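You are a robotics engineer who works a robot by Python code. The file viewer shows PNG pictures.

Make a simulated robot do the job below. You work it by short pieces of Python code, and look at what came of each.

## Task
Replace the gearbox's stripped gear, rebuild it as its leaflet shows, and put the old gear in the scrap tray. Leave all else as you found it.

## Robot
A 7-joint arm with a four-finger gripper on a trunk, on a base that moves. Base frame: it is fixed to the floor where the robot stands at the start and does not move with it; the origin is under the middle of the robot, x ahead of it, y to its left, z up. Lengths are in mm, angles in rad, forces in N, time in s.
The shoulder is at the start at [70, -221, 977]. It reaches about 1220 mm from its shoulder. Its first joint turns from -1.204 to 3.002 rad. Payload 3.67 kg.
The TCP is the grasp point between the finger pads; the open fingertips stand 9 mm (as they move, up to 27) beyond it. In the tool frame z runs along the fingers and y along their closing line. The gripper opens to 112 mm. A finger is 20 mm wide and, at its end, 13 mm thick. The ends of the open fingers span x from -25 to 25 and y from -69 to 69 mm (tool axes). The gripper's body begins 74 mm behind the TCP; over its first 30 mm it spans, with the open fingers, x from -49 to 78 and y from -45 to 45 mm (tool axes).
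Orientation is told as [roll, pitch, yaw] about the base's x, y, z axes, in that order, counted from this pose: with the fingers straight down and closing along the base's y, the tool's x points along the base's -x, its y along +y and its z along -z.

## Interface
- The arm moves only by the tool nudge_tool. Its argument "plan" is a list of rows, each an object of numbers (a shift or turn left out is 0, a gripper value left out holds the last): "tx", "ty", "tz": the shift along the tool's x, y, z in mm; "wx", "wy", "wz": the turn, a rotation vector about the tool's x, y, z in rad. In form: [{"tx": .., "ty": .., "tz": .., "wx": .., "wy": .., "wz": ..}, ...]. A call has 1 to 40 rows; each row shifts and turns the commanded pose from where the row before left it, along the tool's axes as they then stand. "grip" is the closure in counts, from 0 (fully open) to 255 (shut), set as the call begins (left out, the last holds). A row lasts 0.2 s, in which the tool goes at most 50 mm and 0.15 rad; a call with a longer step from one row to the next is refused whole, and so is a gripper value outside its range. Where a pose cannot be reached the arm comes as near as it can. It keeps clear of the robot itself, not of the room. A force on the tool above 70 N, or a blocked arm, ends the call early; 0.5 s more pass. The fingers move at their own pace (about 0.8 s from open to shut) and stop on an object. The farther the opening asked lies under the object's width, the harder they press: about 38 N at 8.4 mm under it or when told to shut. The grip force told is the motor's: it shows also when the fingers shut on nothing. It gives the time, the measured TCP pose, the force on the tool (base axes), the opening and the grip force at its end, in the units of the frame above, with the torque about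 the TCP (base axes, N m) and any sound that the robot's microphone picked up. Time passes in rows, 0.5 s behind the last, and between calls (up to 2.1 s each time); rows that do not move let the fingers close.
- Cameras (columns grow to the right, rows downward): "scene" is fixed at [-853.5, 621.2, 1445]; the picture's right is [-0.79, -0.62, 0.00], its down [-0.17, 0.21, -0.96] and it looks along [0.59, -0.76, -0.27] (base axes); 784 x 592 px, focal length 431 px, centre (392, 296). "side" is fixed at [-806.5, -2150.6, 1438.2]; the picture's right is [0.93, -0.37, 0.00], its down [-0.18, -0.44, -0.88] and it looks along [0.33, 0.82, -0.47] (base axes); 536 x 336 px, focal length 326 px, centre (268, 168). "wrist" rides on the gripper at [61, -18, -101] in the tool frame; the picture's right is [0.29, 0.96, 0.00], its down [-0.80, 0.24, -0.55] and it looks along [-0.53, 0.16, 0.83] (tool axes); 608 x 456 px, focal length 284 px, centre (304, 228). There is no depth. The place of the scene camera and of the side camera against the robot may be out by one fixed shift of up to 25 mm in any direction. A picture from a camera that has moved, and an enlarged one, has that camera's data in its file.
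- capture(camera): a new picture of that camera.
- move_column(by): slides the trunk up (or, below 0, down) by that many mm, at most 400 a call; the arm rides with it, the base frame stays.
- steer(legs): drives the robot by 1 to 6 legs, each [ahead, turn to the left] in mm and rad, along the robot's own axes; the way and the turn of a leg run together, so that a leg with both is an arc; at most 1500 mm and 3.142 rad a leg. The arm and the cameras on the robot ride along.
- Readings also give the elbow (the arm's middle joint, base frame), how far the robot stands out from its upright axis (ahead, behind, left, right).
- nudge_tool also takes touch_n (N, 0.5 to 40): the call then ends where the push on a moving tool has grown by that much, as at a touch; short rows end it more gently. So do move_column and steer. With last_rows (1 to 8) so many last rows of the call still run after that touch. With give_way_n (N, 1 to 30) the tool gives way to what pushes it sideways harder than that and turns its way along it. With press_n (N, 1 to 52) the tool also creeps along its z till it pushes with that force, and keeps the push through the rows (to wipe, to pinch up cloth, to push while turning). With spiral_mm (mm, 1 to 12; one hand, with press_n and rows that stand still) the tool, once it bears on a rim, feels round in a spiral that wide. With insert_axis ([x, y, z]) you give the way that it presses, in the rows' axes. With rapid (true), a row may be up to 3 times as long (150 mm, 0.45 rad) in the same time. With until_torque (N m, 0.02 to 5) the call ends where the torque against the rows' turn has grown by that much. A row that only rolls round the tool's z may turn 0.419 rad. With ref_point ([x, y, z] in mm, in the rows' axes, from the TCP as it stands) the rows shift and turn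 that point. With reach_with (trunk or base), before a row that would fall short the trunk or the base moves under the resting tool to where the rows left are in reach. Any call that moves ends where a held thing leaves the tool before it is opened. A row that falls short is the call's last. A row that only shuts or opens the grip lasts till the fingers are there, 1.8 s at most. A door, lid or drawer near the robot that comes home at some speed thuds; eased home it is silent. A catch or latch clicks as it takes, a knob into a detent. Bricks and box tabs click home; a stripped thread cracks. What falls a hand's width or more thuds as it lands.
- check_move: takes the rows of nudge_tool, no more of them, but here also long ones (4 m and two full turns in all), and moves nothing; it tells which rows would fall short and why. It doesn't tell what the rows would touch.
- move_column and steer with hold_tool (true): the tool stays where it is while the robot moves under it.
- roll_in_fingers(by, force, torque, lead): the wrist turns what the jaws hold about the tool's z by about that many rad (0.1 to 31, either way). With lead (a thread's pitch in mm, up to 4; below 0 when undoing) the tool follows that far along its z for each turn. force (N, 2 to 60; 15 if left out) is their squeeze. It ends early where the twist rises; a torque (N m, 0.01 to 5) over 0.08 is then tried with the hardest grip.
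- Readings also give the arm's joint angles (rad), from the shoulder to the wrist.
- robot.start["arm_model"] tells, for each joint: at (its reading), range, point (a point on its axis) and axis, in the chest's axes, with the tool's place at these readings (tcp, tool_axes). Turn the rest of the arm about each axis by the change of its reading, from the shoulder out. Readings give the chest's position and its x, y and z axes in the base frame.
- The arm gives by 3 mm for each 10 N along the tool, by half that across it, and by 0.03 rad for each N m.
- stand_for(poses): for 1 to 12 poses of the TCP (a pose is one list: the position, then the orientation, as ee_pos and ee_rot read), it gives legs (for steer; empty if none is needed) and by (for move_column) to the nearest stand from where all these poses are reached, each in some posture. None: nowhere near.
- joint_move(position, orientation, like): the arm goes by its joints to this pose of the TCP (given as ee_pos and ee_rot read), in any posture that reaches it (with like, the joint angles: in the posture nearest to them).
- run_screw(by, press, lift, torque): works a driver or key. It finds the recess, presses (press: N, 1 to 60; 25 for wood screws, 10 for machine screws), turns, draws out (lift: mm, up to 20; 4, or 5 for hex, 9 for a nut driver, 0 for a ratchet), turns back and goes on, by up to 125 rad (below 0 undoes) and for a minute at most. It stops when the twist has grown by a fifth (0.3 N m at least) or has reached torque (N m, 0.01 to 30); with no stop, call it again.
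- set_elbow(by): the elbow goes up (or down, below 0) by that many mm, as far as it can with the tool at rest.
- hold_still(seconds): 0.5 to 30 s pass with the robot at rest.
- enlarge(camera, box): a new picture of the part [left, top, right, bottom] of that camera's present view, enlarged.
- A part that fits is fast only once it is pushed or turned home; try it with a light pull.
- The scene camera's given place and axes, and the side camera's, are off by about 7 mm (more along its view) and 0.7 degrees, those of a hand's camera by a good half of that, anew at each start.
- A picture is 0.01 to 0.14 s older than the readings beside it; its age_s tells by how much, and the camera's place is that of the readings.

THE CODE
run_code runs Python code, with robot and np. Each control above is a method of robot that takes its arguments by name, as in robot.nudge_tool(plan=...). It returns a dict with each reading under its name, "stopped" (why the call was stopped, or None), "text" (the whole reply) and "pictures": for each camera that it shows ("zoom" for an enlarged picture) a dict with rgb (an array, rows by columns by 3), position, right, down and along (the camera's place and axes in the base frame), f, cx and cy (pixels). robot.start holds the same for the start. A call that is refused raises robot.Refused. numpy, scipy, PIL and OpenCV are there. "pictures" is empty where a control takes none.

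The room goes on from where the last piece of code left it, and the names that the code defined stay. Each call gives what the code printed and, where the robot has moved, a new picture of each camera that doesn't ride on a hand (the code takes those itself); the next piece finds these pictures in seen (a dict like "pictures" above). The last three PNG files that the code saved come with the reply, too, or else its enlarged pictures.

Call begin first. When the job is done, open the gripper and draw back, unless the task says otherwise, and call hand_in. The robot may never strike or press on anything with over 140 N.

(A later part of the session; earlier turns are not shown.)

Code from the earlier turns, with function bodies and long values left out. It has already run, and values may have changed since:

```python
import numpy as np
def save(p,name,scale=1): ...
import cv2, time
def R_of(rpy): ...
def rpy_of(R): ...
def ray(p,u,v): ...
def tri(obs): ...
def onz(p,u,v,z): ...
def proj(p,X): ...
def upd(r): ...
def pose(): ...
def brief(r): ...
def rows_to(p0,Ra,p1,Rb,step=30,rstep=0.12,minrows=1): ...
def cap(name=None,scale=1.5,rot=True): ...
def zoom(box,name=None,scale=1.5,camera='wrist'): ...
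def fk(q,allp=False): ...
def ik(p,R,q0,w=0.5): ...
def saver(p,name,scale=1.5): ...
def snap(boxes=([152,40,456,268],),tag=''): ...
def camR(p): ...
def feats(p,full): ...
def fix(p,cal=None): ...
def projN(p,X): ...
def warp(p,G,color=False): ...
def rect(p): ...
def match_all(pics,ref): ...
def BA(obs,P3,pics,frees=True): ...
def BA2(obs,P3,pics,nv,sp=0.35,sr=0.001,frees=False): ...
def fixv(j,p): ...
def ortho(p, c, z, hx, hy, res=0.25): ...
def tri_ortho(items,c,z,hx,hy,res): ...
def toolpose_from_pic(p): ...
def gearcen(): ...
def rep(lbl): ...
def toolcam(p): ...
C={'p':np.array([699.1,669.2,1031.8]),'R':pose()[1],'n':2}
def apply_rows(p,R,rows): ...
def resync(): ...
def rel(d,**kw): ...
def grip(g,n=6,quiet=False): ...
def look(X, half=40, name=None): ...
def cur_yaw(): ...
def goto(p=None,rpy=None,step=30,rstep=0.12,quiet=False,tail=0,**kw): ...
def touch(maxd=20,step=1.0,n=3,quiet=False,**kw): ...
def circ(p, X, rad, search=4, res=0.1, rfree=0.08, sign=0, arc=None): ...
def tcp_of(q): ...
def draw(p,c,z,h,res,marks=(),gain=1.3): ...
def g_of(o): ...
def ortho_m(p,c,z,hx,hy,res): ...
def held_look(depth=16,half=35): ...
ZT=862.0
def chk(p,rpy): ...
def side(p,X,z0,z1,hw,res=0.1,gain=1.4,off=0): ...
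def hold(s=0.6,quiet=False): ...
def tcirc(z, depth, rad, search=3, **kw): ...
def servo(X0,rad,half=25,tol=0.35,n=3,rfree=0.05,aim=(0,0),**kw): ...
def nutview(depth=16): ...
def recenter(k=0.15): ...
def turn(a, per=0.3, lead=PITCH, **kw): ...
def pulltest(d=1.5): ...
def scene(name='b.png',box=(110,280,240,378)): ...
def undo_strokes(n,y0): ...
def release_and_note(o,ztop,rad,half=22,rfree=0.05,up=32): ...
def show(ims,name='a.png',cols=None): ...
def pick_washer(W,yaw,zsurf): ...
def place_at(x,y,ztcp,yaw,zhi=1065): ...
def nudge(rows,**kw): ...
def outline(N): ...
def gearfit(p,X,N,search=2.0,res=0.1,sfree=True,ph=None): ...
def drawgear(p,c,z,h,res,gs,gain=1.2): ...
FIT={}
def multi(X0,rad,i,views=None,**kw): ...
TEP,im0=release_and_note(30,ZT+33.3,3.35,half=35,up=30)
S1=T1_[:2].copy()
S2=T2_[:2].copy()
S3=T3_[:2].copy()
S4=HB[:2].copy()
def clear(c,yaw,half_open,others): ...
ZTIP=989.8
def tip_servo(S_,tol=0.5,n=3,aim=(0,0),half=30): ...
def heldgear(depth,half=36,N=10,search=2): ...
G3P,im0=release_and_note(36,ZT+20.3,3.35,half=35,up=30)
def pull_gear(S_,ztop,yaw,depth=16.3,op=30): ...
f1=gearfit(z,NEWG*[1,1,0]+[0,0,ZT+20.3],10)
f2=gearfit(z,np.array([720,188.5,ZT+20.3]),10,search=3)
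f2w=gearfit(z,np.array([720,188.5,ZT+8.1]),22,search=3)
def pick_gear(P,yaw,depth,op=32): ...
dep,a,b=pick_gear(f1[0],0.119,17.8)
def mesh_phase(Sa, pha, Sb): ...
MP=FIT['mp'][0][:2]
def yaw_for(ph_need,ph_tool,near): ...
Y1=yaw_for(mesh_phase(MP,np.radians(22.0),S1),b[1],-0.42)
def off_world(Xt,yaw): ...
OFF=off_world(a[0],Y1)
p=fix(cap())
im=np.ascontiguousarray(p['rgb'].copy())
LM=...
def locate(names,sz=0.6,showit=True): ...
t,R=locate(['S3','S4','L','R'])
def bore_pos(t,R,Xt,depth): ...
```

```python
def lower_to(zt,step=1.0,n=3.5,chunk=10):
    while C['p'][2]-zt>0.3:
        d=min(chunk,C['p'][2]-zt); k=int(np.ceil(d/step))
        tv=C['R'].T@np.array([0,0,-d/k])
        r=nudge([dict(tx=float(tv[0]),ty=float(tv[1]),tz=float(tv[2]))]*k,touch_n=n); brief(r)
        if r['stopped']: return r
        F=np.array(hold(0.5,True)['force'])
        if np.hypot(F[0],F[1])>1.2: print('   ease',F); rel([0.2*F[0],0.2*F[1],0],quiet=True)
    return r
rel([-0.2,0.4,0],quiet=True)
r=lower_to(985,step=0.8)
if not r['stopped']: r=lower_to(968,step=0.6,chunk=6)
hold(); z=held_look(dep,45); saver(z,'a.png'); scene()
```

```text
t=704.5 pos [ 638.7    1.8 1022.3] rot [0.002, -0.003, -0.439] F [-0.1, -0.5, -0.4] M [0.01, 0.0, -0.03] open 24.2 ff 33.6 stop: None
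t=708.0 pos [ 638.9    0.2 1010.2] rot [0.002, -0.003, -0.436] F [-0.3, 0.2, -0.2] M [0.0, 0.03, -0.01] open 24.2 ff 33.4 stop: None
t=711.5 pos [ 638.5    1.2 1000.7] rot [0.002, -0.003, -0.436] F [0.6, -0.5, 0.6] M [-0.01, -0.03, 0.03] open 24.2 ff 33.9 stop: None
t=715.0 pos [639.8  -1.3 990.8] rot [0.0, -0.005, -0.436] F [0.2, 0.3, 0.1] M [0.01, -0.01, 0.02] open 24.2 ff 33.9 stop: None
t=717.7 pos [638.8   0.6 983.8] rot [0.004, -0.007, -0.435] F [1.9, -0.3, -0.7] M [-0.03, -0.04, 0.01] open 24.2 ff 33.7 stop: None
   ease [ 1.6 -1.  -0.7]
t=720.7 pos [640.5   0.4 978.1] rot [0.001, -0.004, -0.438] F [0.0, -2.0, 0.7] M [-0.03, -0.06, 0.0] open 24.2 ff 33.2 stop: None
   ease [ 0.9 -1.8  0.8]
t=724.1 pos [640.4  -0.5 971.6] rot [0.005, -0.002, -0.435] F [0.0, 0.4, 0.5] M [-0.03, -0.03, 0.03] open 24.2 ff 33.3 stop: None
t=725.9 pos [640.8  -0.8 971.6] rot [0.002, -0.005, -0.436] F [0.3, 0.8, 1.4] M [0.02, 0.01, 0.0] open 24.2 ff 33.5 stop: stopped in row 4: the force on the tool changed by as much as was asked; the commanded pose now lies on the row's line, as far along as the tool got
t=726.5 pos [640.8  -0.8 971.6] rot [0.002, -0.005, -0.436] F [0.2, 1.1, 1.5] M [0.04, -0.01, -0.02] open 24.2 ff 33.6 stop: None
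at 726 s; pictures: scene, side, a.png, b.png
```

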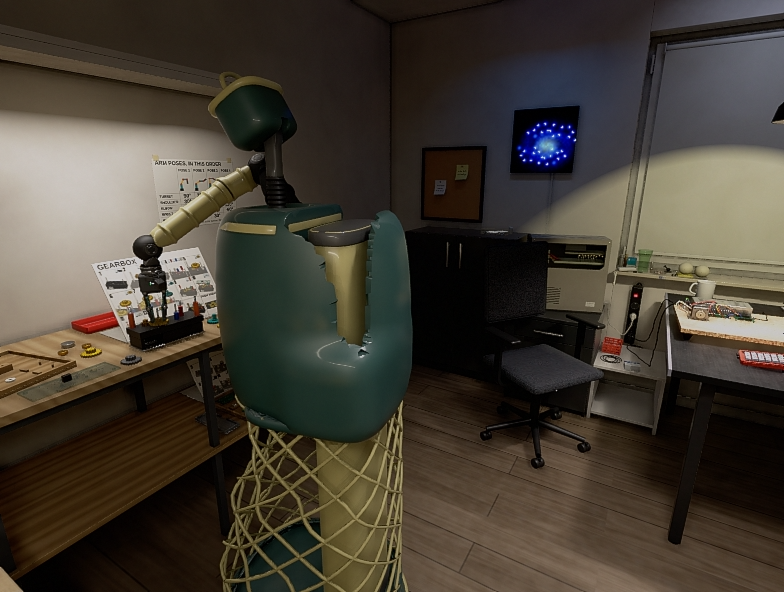

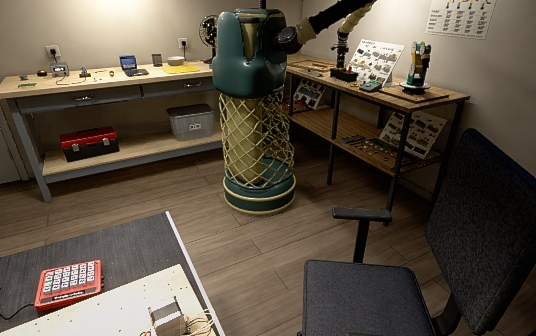

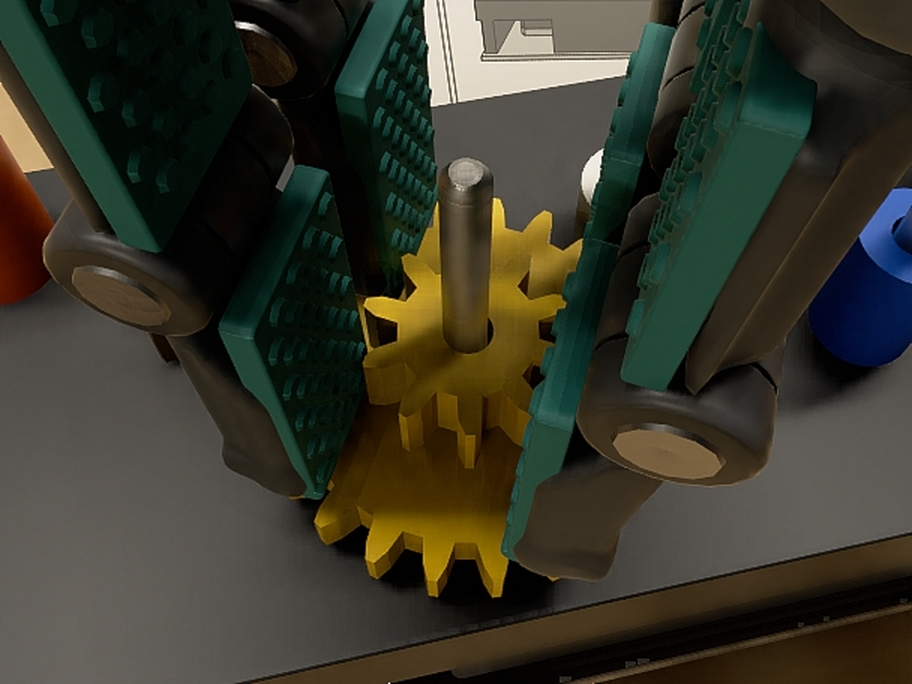

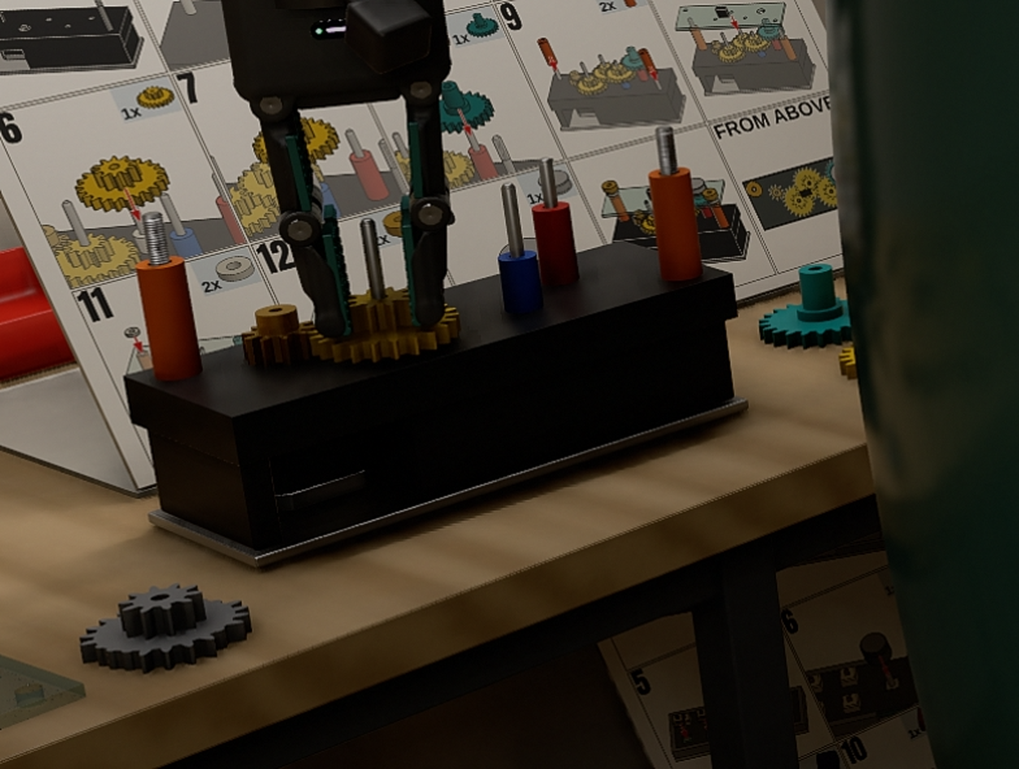

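```python
def let_go(op=29.5,zup=1030):
    grip(g_of(op),n=3)
    r=goto([C['p'][0],C['p'][1],zup],step=3,touch_n=4)
    return r
let_go()
grip(g_of(70),n=1,quiet=True)
goto([S1[0]+25,S1[1]+5,1050],0.12,quiet=True,tail=2)
z=look([648,10,950],48)
fp=gearfit(z,np.array([*S1,953.9]),10,search=1.6); fw=gearfit(z,np.array([*S1,941.7]),22,search=1.6); fm=gearfit(z,np.array([*MP,943.2]),10,search=1.6)
for f in (fp,fw,fm): print(f[0],np.degrees(f[1]).round(1),f[2:])
show([drawgear(z,(648,10),950,45,0.1,[(fp[0],fp[1],10),(fw[0],fw[1],22),(fm[0],fm[1],10)],1.0)])
need=mesh_phase(S1,fp[1],S2); print('need',np.degrees(need))
def options(ph_p,ph_w,need,S_,ho,others):
    for k in range(-2,3):
        yg=ph_p-np.pi/2+np.radians(36)*(k+2); pt=ph_w-yg
        for near in np.arange(-1.0,2.4,2*np.pi/22):
            y=yaw_for(need,pt,near); c=clear(S_,y,ho,others)
            if c.min()>4.0 and abs(yg)<1.0: print(' grasp %.3f insert %.3f'%(yg,y),c,'pinion after %.1f'%(np.degrees(ph_p+y-yg)%36))
options(f2[1],f2w[1],need,S2,17.5,[(S1,4),(S3,4),(S4,8.5)])
```

```text
t=727.5 pos [640.4  -0.4 971.3] rot [0.001, -0.003, -0.435] F [0.8, 0.1, 0.3] M [-0.01, 0.01, -0.03] open 29.1 ff 0.1 stop: None
t=731.9 pos [ 640.7    0.3 1031.4] rot [0.003, -0.003, -0.435] F [0.2, -1.3, 0.7] M [0.0, -0.02, -0.02] open 29.1 ff 0.2 stop: None
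[640.88   0.46 953.9 ] 29.0 (np.float64(0.9883652269719877), np.float64(0.8667645086523752))
[640.94   0.47 941.7 ] 15.9 (np.float64(1.0165100788717216), np.float64(0.990676989228776))
[663.32  34.76 943.2 ] 21.9 (np.float64(1.0346292876120713), np.float64(0.9304658041280031))
need 5.718271867689014
 grasp -0.504 insert -0.614 [10.4  4.4 14.3] pinion after 18.8
 grasp 0.124 insert -0.557 [ 9.6  5.  14.4] pinion after 22.1
at 734 s; pictures: scene, side, a.png
```

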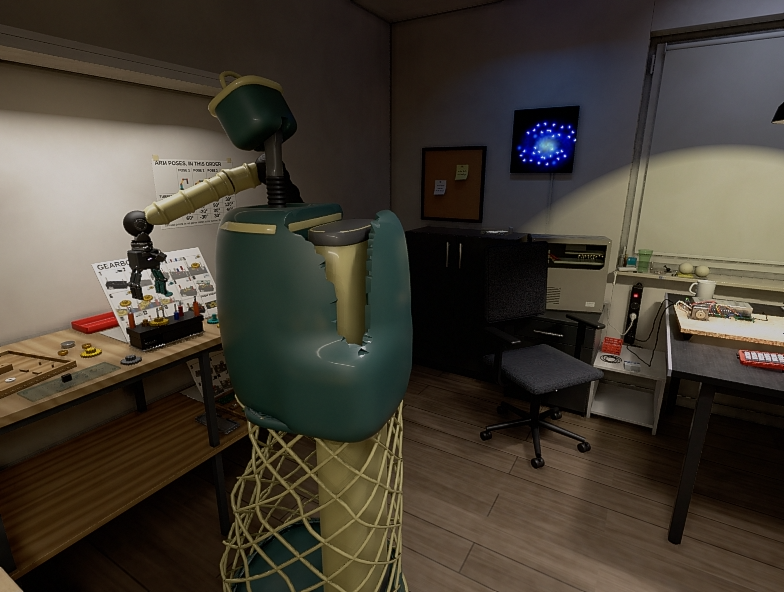

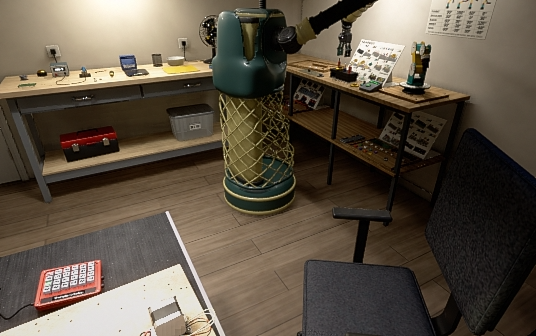

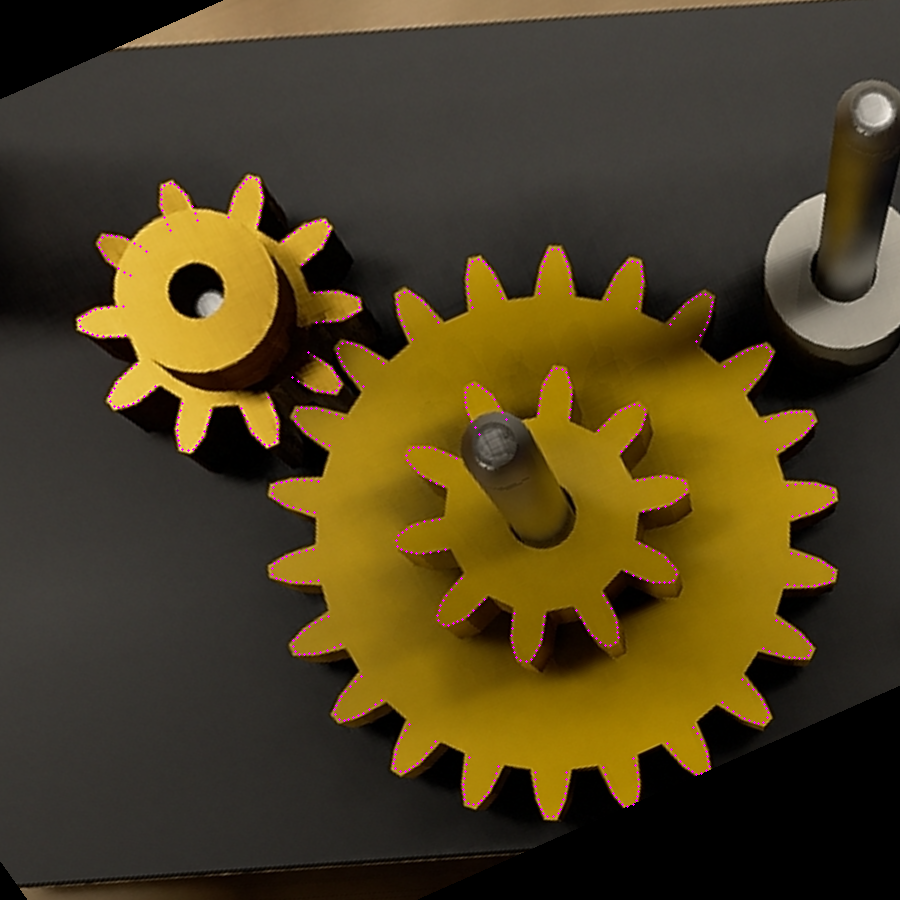

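```python
dep,a,b=pick_gear(f2[0],0.124,17.6)
goto([C['p'][0],C['p'][1],1065],quiet=True)
Y2=yaw_for(need,b[1],-0.557); print(Y2, np.degrees(f2w[1]-0.124)%16.364)
OFF=off_world(a[0],Y2)
goto([*(S2-OFF),1065],Y2,quiet=True); goto([*(S2-OFF),1033],Y2,step=7,tail=2)
def overview():
    p=fix(cap()); im=np.ascontiguousarray(p['rgb'].copy())
    for k,(X,_) in LM.items(): cv2.drawMarker(im,tuple(int(x) for x in proj(p,X)),(255,0,255),cv2.MARKER_CROSS,7,1)
    saver(dict(rgb=im),'a.png',1.6)
overview()
LM['L']=(np.array([675.9,70.9,1003.2]),2.95)
t,R=locate(['L','R','S4'])
print('bore bottom',bore_pos(t,R,a[0],dep+20.3),'shaft',S2)
```

```text
servo X [719.09 187.35 882.3 ] r 3.33 s 11.1 d [-1.01 -1.96]
  servo X [718.07 188.77 882.3 ] r 3.35 s 9.6 d [ 0.62 -0.04]
  servo X [719.18 188.35 882.3 ] r 3.34 s 9.7 d [0.74 0.26]
  servo X [719.14 188.35 882.3 ] r 3.33 s 9.4 d [0.71 0.25]
t=744.4 pos [719.2 189.1 899.7] rot [0.0, 0.008, 0.121] F [-0.2, 0.2, 0.9] M [-0.02, 0.03, 0.04] open 23.9 ff 33.4 stop: None
  held gear (fwd,left) [  0.49   0.03 -17.16] ph 18.3 s 1.001 sc 0.62
  held gear (fwd,left) [  0.64   0.01 -29.36] ph 5.2 s 1.006 sc 0.47
depth 17.159128304680735
-0.5618465682341971 4.91401220237185
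t=751.0 pos [ 666.3  -31.  1032.7] rot [-0.002, -0.004, -0.556] F [0.2, -0.6, -0.4] M [0.0, -0.01, -0.01] open 23.9 ff 33.2 stop: None
    L raw [ 0.34 -0.2 ] res 0.33 r 2.98 s 13.8
    R raw [1.34 1.46] res 0.35 r 2.99 s 15.0
    S4 raw [0.81 1.74] res 0.29 r 1.47 s 17.8
  true tcp [ 667.31  -30.37 1033.08] cmd [ 666.96  -30.2  1032.96] rpy [0.0021, -0.0009, -0.5571]
bore bottom [667.81 -30.56 995.63] shaft [667.5  -30.29]
at 751 s; pictures: scene, side, a.png, c.png
```

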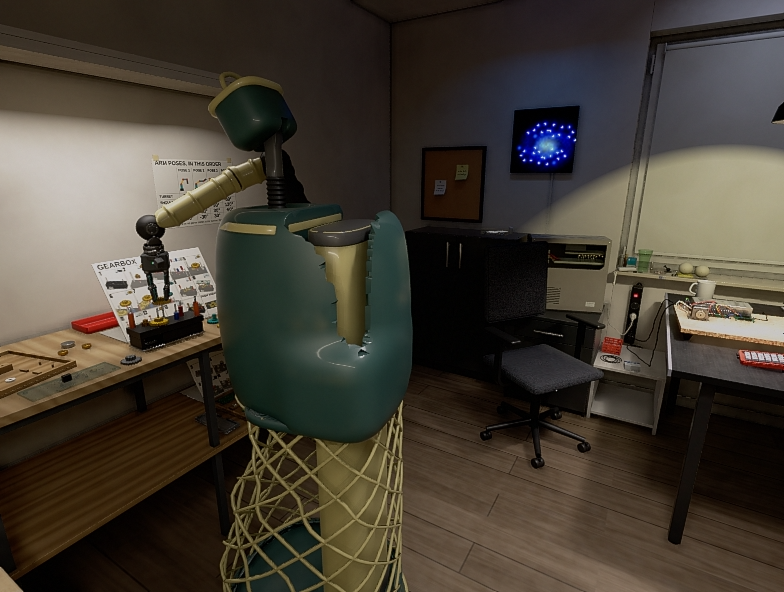

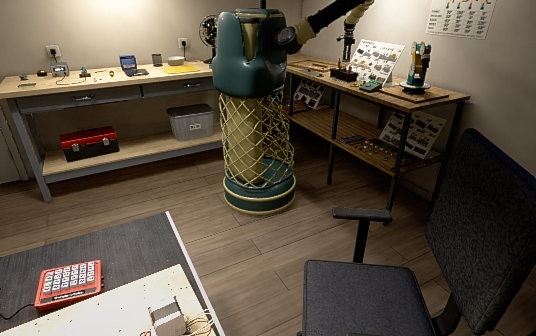

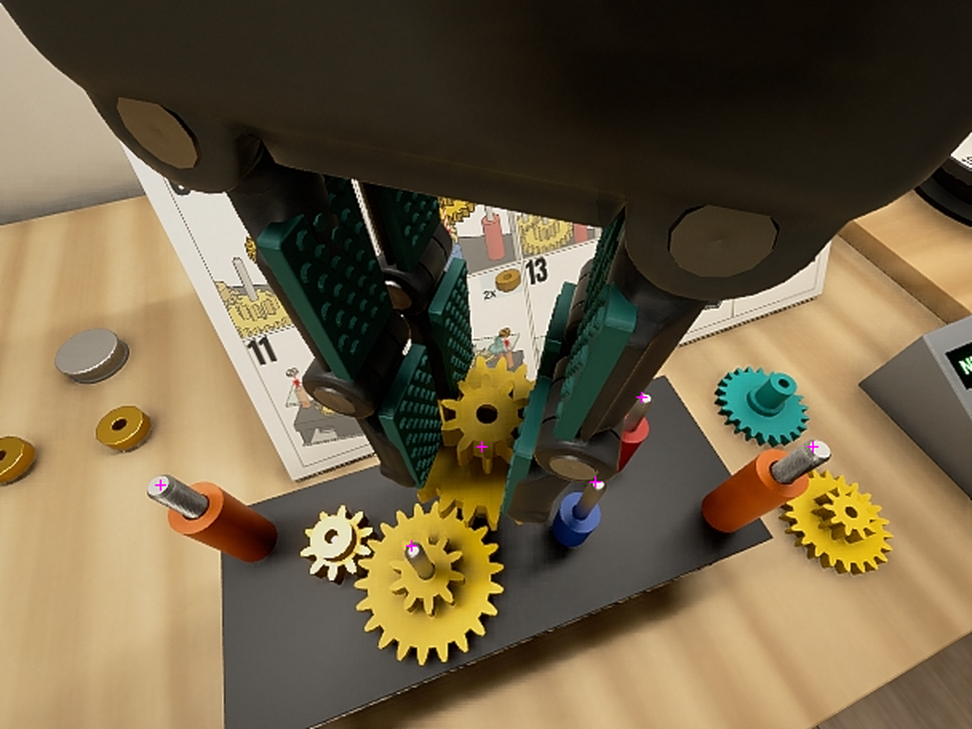

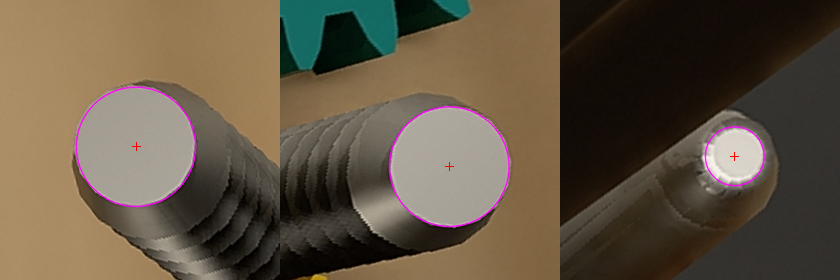

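```python
r=lower_to(995,step=0.8)
if not r['stopped']: r=lower_to(978,step=0.6,chunk=6)
hold(); print('expected',964.9+dep); z=held_look(dep,45); saver(z,'a.png'); scene()
```

```text
t=753.8 pos [ 666.8  -30.8 1022.7] rot [-0.002, -0.004, -0.556] F [0.1, 0.0, 0.1] M [0.02, -0.02, -0.04] open 23.9 ff 33.8 stop: None
t=757.4 pos [ 665.4  -30.5 1010.9] rot [-0.002, -0.004, -0.556] F [0.1, -0.1, 1.3] M [-0.01, -0.01, -0.01] open 23.9 ff 33.4 stop: None
t=760.8 pos [ 667.3  -29.8 1003. ] rot [-0.002, -0.004, -0.556] F [-0.5, -1.0, -0.1] M [-0.04, 0.02, -0.01] open 23.9 ff 33.6 stop: None
   ease [-1.2 -0.3 -0.9]
t=763.9 pos [667.7 -30.1 994.4] rot [-0.002, -0.004, -0.556] F [0.7, -0.5, 0.3] M [-0.07, 0.04, 0.01] open 23.9 ff 33.5 stop: None
t=766.7 pos [666.7 -30.3 988.7] rot [-0.002, -0.004, -0.556] F [-0.2, 0.0, -0.2] M [0.0, -0.01, 0.01] open 23.9 ff 34.1 stop: None
t=769.4 pos [667.1 -30.9 982.9] rot [-0.002, -0.004, -0.556] F [-1.3, -0.8, -1.3] M [0.03, 0.04, 0.01] open 23.9 ff 33.5 stop: None
t=771.2 pos [667.3 -31.4 982.8] rot [-0.002, -0.002, -0.556] F [-0.4, 0.2, 1.2] M [0.04, 0.01, 0.0] open 23.9 ff 33.3 stop: stopped in row 4: the force on the tool changed by as much as was asked; the commanded pose now lies on the row's line, as far along as the tool got
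t=771.8 pos [667.3 -31.4 982.8] rot [-0.002, -0.002, -0.556] F [-1.6, 0.2, 1.4] M [0.01, 0.07, -0.03] open 23.9 ff 33.5 stop: None
expected 982.0591283046807
at 772 s; pictures: scene, side, a.png, b.png
```

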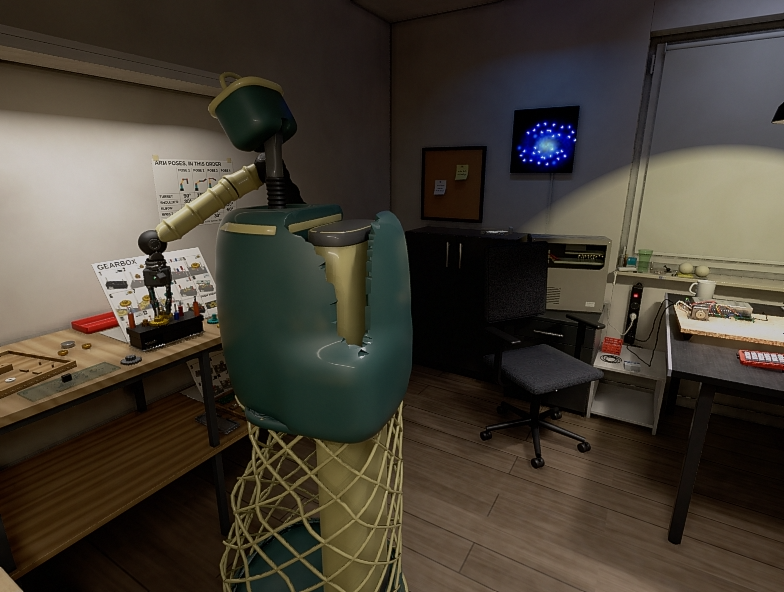

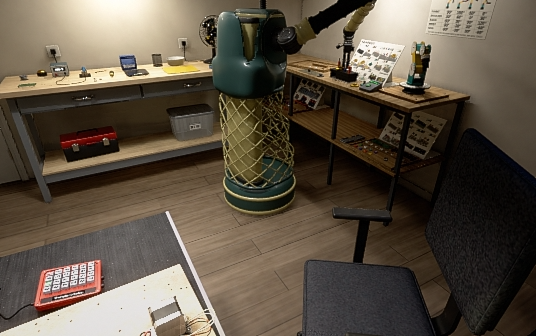

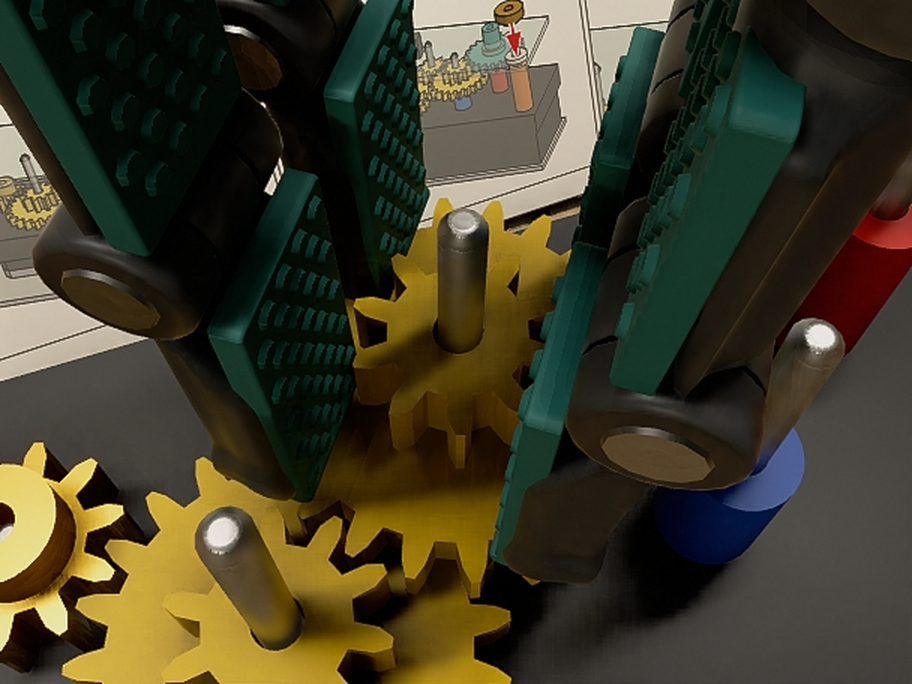

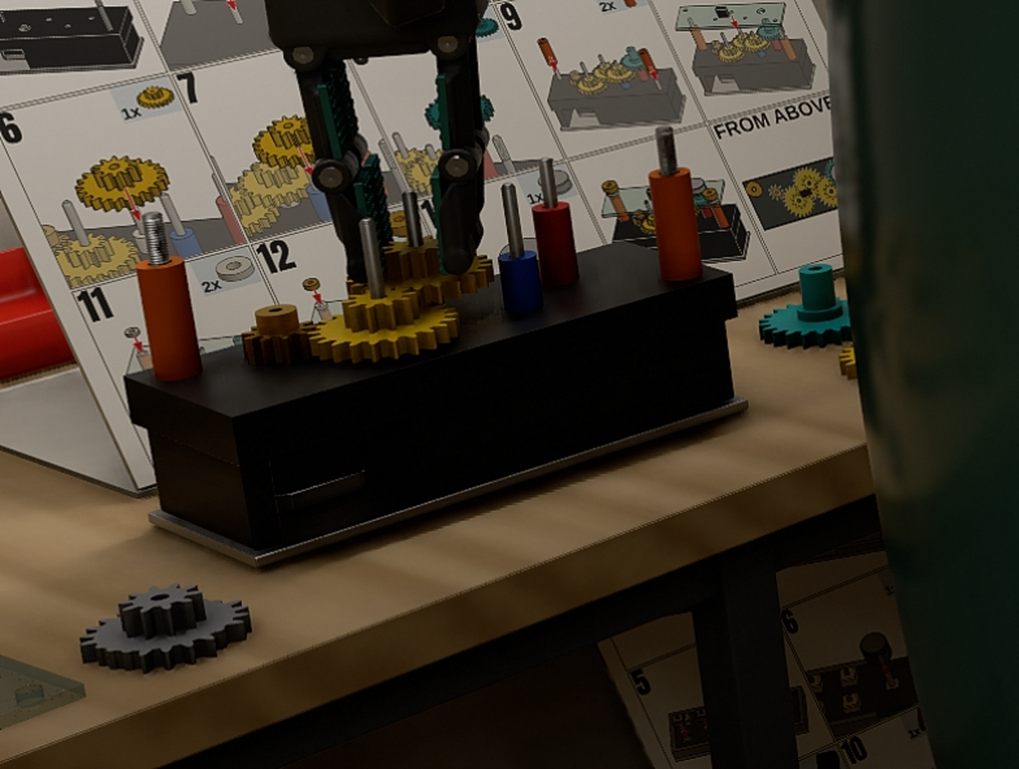

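```python
let_go()
grip(g_of(70),n=1,quiet=True)
goto([S2[0]+15,S2[1]+5,1055],0.12,quiet=True,tail=2)
z=look([660,-25,955],50)
fp2=gearfit(z,np.array([*S2,964.9]),10,search=1.6); fw2=gearfit(z,np.array([*S2,952.7]),22,search=1.6)
for f in (fp2,fw2): print(f[0],np.degrees(f[1]).round(1),f[2:])
im0=drawgear(z,(658,-25),955,45,0.12,[(fp2[0],fp2[1],10),(fw2[0],fw2[1],22)],1.0)
need=mesh_phase(S2,fp2[1],S3); print('need',np.degrees(need))
goto([660,-235,1060],0.12,quiet=True); goto([655,-235,985],0.12,quiet=True,tail=2)
z=look([660,-234,875],70)
f3=gearfit(z,np.array([*G3P[:2],ZT+20.3]),10,search=2.5); f3w=gearfit(z,np.array([*G3P[:2],ZT+8.1]),22,search=2.5); f4=gearfit(z,np.array([*TEP[:2],ZT+8.1]),22,search=2.5)
for f in (f3,f3w,f4): print(f[0],np.degrees(f[1]).round(1),f[2:])
show([im0,drawgear(z,(660,-234),875,75,0.2,[(f3[0],f3[1],10),(f3w[0],f3w[1],22),(f4[0],f4[1],22)],1.0)])
options(f3[1],f3w[1],need,S3,16.5,[(S2,4),(S4,4)])
```

```text
t=773.0 pos [667.3 -31.1 982.1] rot [-0.002, -0.002, -0.556] F [0.0, -0.4, -0.7] M [0.01, 0.01, -0.01] open 29.1 ff 0.1 stop: None
t=776.9 pos [ 667.7  -30.  1030.3] rot [-0.002, -0.002, -0.556] F [-0.7, 0.6, 0.9] M [0.0, 0.04, 0.0] open 29.1 ff 0.1 stop: None
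[668.17 -30.7  964.9 ] 22.1 (np.float64(1.01080514011078), np.float64(0.8164100256658137))
[668.15 -30.74 952.7 ] 5.8 (np.float64(1.0111498193621502), np.float64(0.9981627242137038))
need 16.088622102004482
[ 622.35 -231.95  882.3 ] 25.1 (np.float64(1.0003142908545264), np.float64(0.8714170175174093))
[ 622.33 -232.01  870.1 ] 5.4 (np.float64(0.9990177115125594), np.float64(0.7388188909834161))
[ 700.91 -234.9   870.1 ] 2.1 (np.float64(1.0029777987709518), np.float64(0.6870760196299585))
 grasp -0.504 insert -0.604 [5.5 9.4] pinion after 19.4
 grasp 0.124 insert -0.547 [5.7 8.6] pinion after 22.7
 grasp 0.752 insert -0.490 [4.9 7.9] pinion after 25.9
 grasp 0.752 insert 0.653 [8.9 4.2] pinion after 19.4
at 783 s; pictures: scene, side, a.png
```

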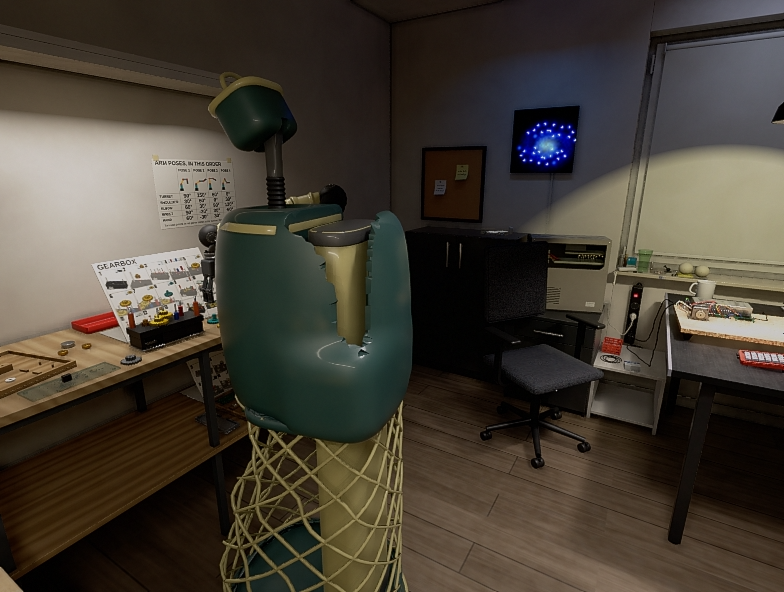

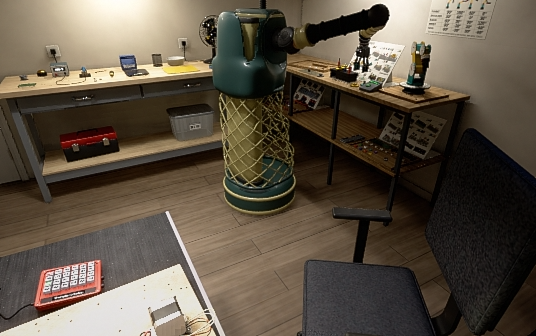

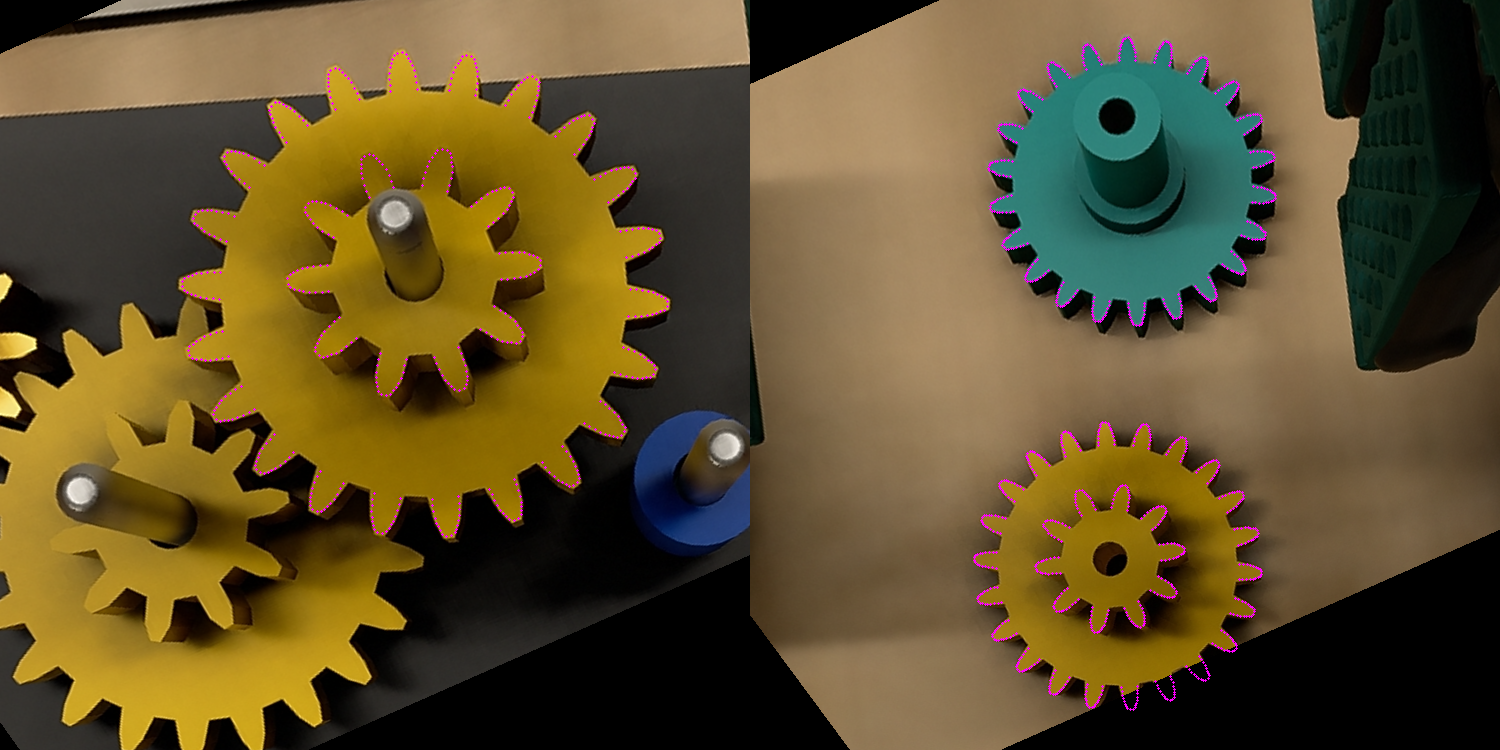

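```python
goto([622,-232,985],0.124,quiet=True)
dep,a,b=pick_gear(f3[0],0.124,17.6)
goto([C['p'][0],C['p'][1],1070],quiet=True)
Y3=yaw_for(need,b[1],-0.547); print(Y3, np.degrees(f3w[1]-0.124)%16.364)
OFF=off_world(a[0],Y3)
goto([*(S3-OFF),1070],Y3,quiet=True); goto([*(S3-OFF),1033],Y3,step=7,tail=2)
overview()
t,R=locate(['L','R','S1'])
print('bore bottom',bore_pos(t,R,a[0],dep+20.3),'shaft',S3)
```

```text
servo X [ 621.32 -232.79  882.3 ] r 3.35 s 5.5 d [-1.15  0.4 ]
  servo X [ 621.62 -232.28  882.3 ] r 3.35 s 5.8 d [0.43 0.32]
  servo X [ 621.   -231.62  882.3 ] r 3.34 s 4.2 d [ 0.26 -1.17]
  servo X [ 622.69 -231.48  882.3 ] r 3.37 s 4.3 d [0.51 0.74]
t=791.7 pos [ 620.3 -233.5  899.3] rot [-0.003, 0.0, 0.126] F [0.5, 0.0, 1.2] M [-0.05, -0.08, 0.01] open 24.2 ff 33.5 stop: None
  held gear (fwd,left) [  0.69  -0.02 -17.13] ph 17.9 s 1.004 sc 0.65
  held gear (fwd,left) [  0.7   -0.08 -29.33] ph 14.8 s 1.006 sc 0.44
depth 17.131833554235527
-0.5481117986453254 14.692425364848193
t=797.8 pos [ 645.8  -64.3 1032.5] rot [0.001, -0.004, -0.551] F [0.0, 0.0, 0.0] M [0.0, 0.03, -0.02] open 24.2 ff 33.7 stop: None
    L raw [-0.77  0.37] res 0.35 r 2.98 s 8.7
    R raw [0.25 1.5 ] res 0.35 r 3.03 s 20.0
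    S1 raw [-0.15  0.95] res 0.03 r 1.45 s 18.2
  true tcp [ 647.13  -64.04 1031.82] cmd [ 645.25  -63.94 1032.92] rpy [0.0035, -0.0024, -0.551]
bore bottom [647.85 -64.35 994.39] shaft [645.74 -64.24]
at 798 s; pictures: scene, side, a.png, c.png
```

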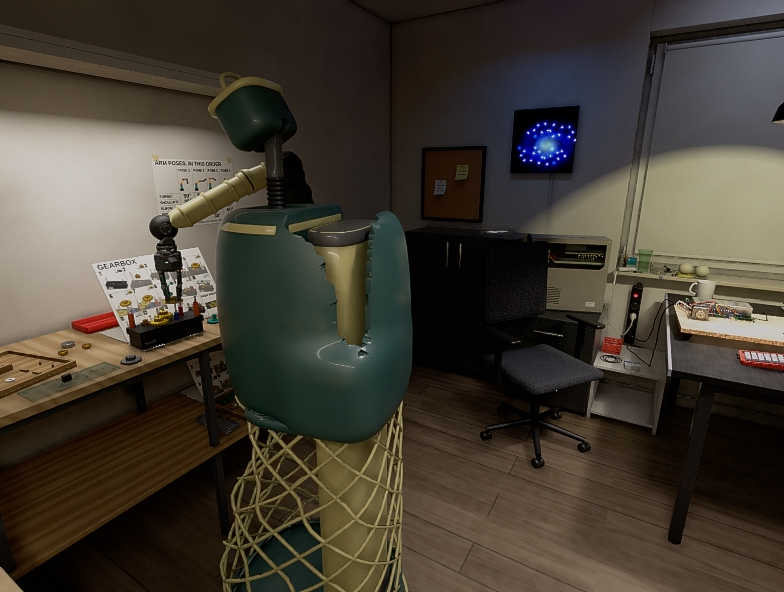

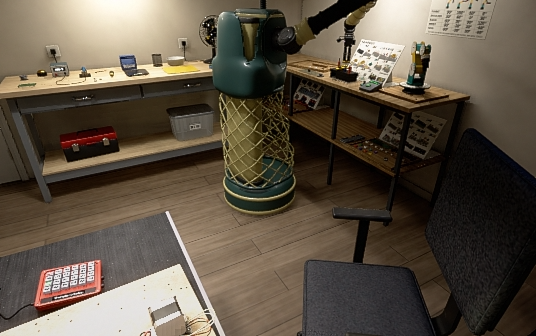

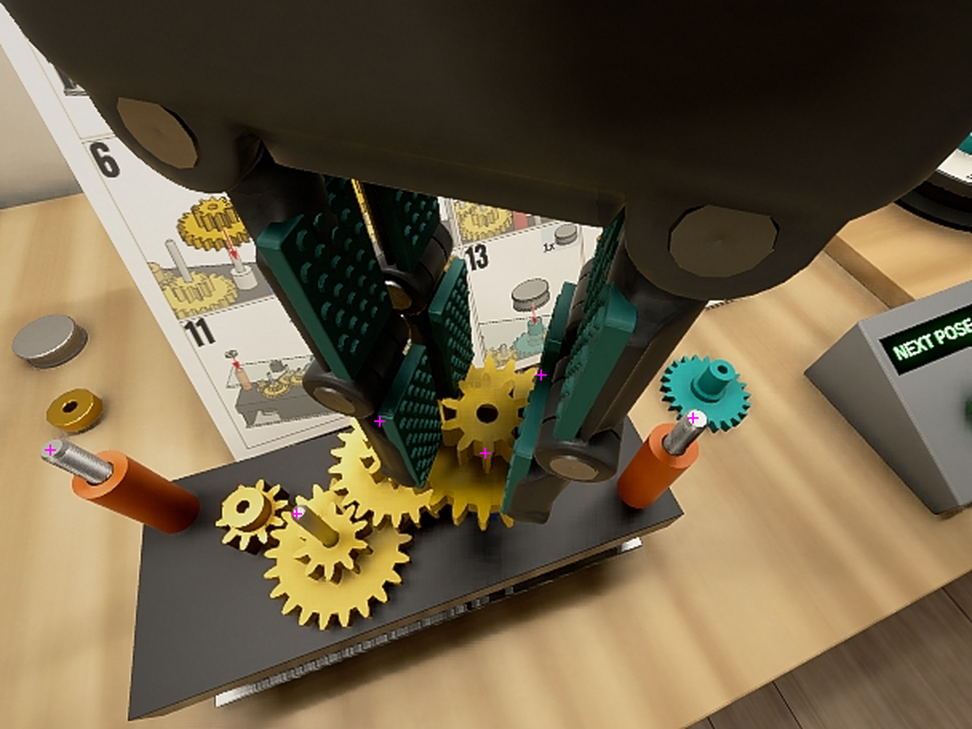

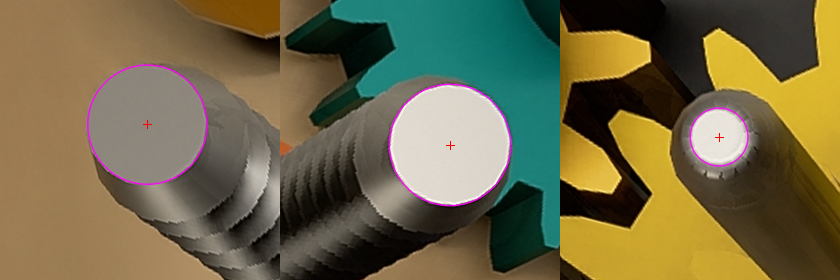

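```python
def align(S_,Xt,depth,names,tol=0.7,n=3):
    for i in range(n):
        t,R=locate(names); e=S_-bore_pos(t,R,Xt,depth)[:2]; print('  err',e)
        if np.linalg.norm(e)<tol: return e
        if i<n-1: rel([e[0]*0.85,e[1]*0.85,0],quiet=True,tail=1)
    return e
e=align(S3,a[0],dep+20.3,['L','R','S1'])
if np.linalg.norm(e)<1.1:
    r=lower_to(1005,step=0.8)
    if not r['stopped']: r=lower_to(989,step=0.6,chunk=6)
    hold(); print('expected',975.8+dep); z=held_look(dep,45); saver(z,'a.png'); scene()
```

```text
L raw [-0.77  0.37] res 0.35 r 2.98 s 9.0
    R raw [0.25 1.5 ] res 0.35 r 3.03 s 20.1
    S1 raw [-0.15  0.95] res 0.03 r 1.45 s 18.0
  true tcp [ 647.12  -64.04 1031.82] cmd [ 645.25  -63.94 1032.92] rpy [0.0035, -0.0024, -0.551]
  err [-2.11  0.1 ]
    L raw [-0.55 -0.23] res 0.37 r 2.99 s 9.0
    R raw [0.46 0.61] res 0.37 r 3.04 s 19.7
    S1 raw [0.06 0.23] res 0.02 r 1.45 s 18.5
  true tcp [ 644.25  -64.17 1032.6 ] cmd [ 643.5   -63.96 1032.79] rpy [0.0047, -0.0039, -0.5508]
  err [0.69 0.23]
    L raw [ 0.67 -0.12] res 0.24 r 2.98 s 9.2
    R raw [1.29 0.45] res 0.21 r 3.03 s 19.4
    S1 raw [1.1  0.24] res 0.04 r 1.45 s 18.9
  true tcp [ 645.73  -63.81 1032.18] cmd [ 644.25  -63.89 1032.73] rpy [0.0027, -0.0009, -0.55]
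  err [-0.65 -0.13]
t=801.6 pos [ 645.6  -64.6 1023.5] rot [0.004, -0.001, -0.552] F [-0.6, 0.7, -1.1] M [0.01, -0.02, 0.0] open 24.2 ff 32.9 stop: None
   ease [1.5 0.6 0.6]
t=805.2 pos [ 645.1  -64.6 1012.5] rot [0.004, -0.003, -0.552] F [-0.1, 0.3, -0.4] M [-0.03, 0.0, -0.01] open 24.2 ff 33.7 stop: None
t=808.1 pos [ 647.3  -62.9 1004.4] rot [0.004, -0.001, -0.552] F [-0.6, -1.2, 0.1] M [-0.01, 0.02, 0.01] open 24.2 ff 33.6 stop: None
t=811.1 pos [645.1 -64.8 998. ] rot [0.004, -0.001, -0.552] F [-0.6, -0.5, -0.6] M [-0.03, 0.03, 0.01] open 24.2 ff 33.4 stop: None
t=814.3 pos [644.6 -62.6 992.9] rot [0.004, -0.001, -0.552] F [0.6, -0.4, 1.4] M [-0.07, -0.02, 0.0] open 24.2 ff 33.0 stop: stopped in row 10: the force on the tool changed by as much as was asked; the commanded pose now lies on the row's line, as far along as the tool got
t=814.9 pos [644.5 -62.5 992.9] rot [0.004, -0.003, -0.552] F [-0.7, 0.4, 0.5] M [0.0, 0.0, 0.0] open 24.2 ff 33.7 stop: None
expected 992.9318335542355
at 815 s; pictures: scene, side, c.png, a.png, b.png
```

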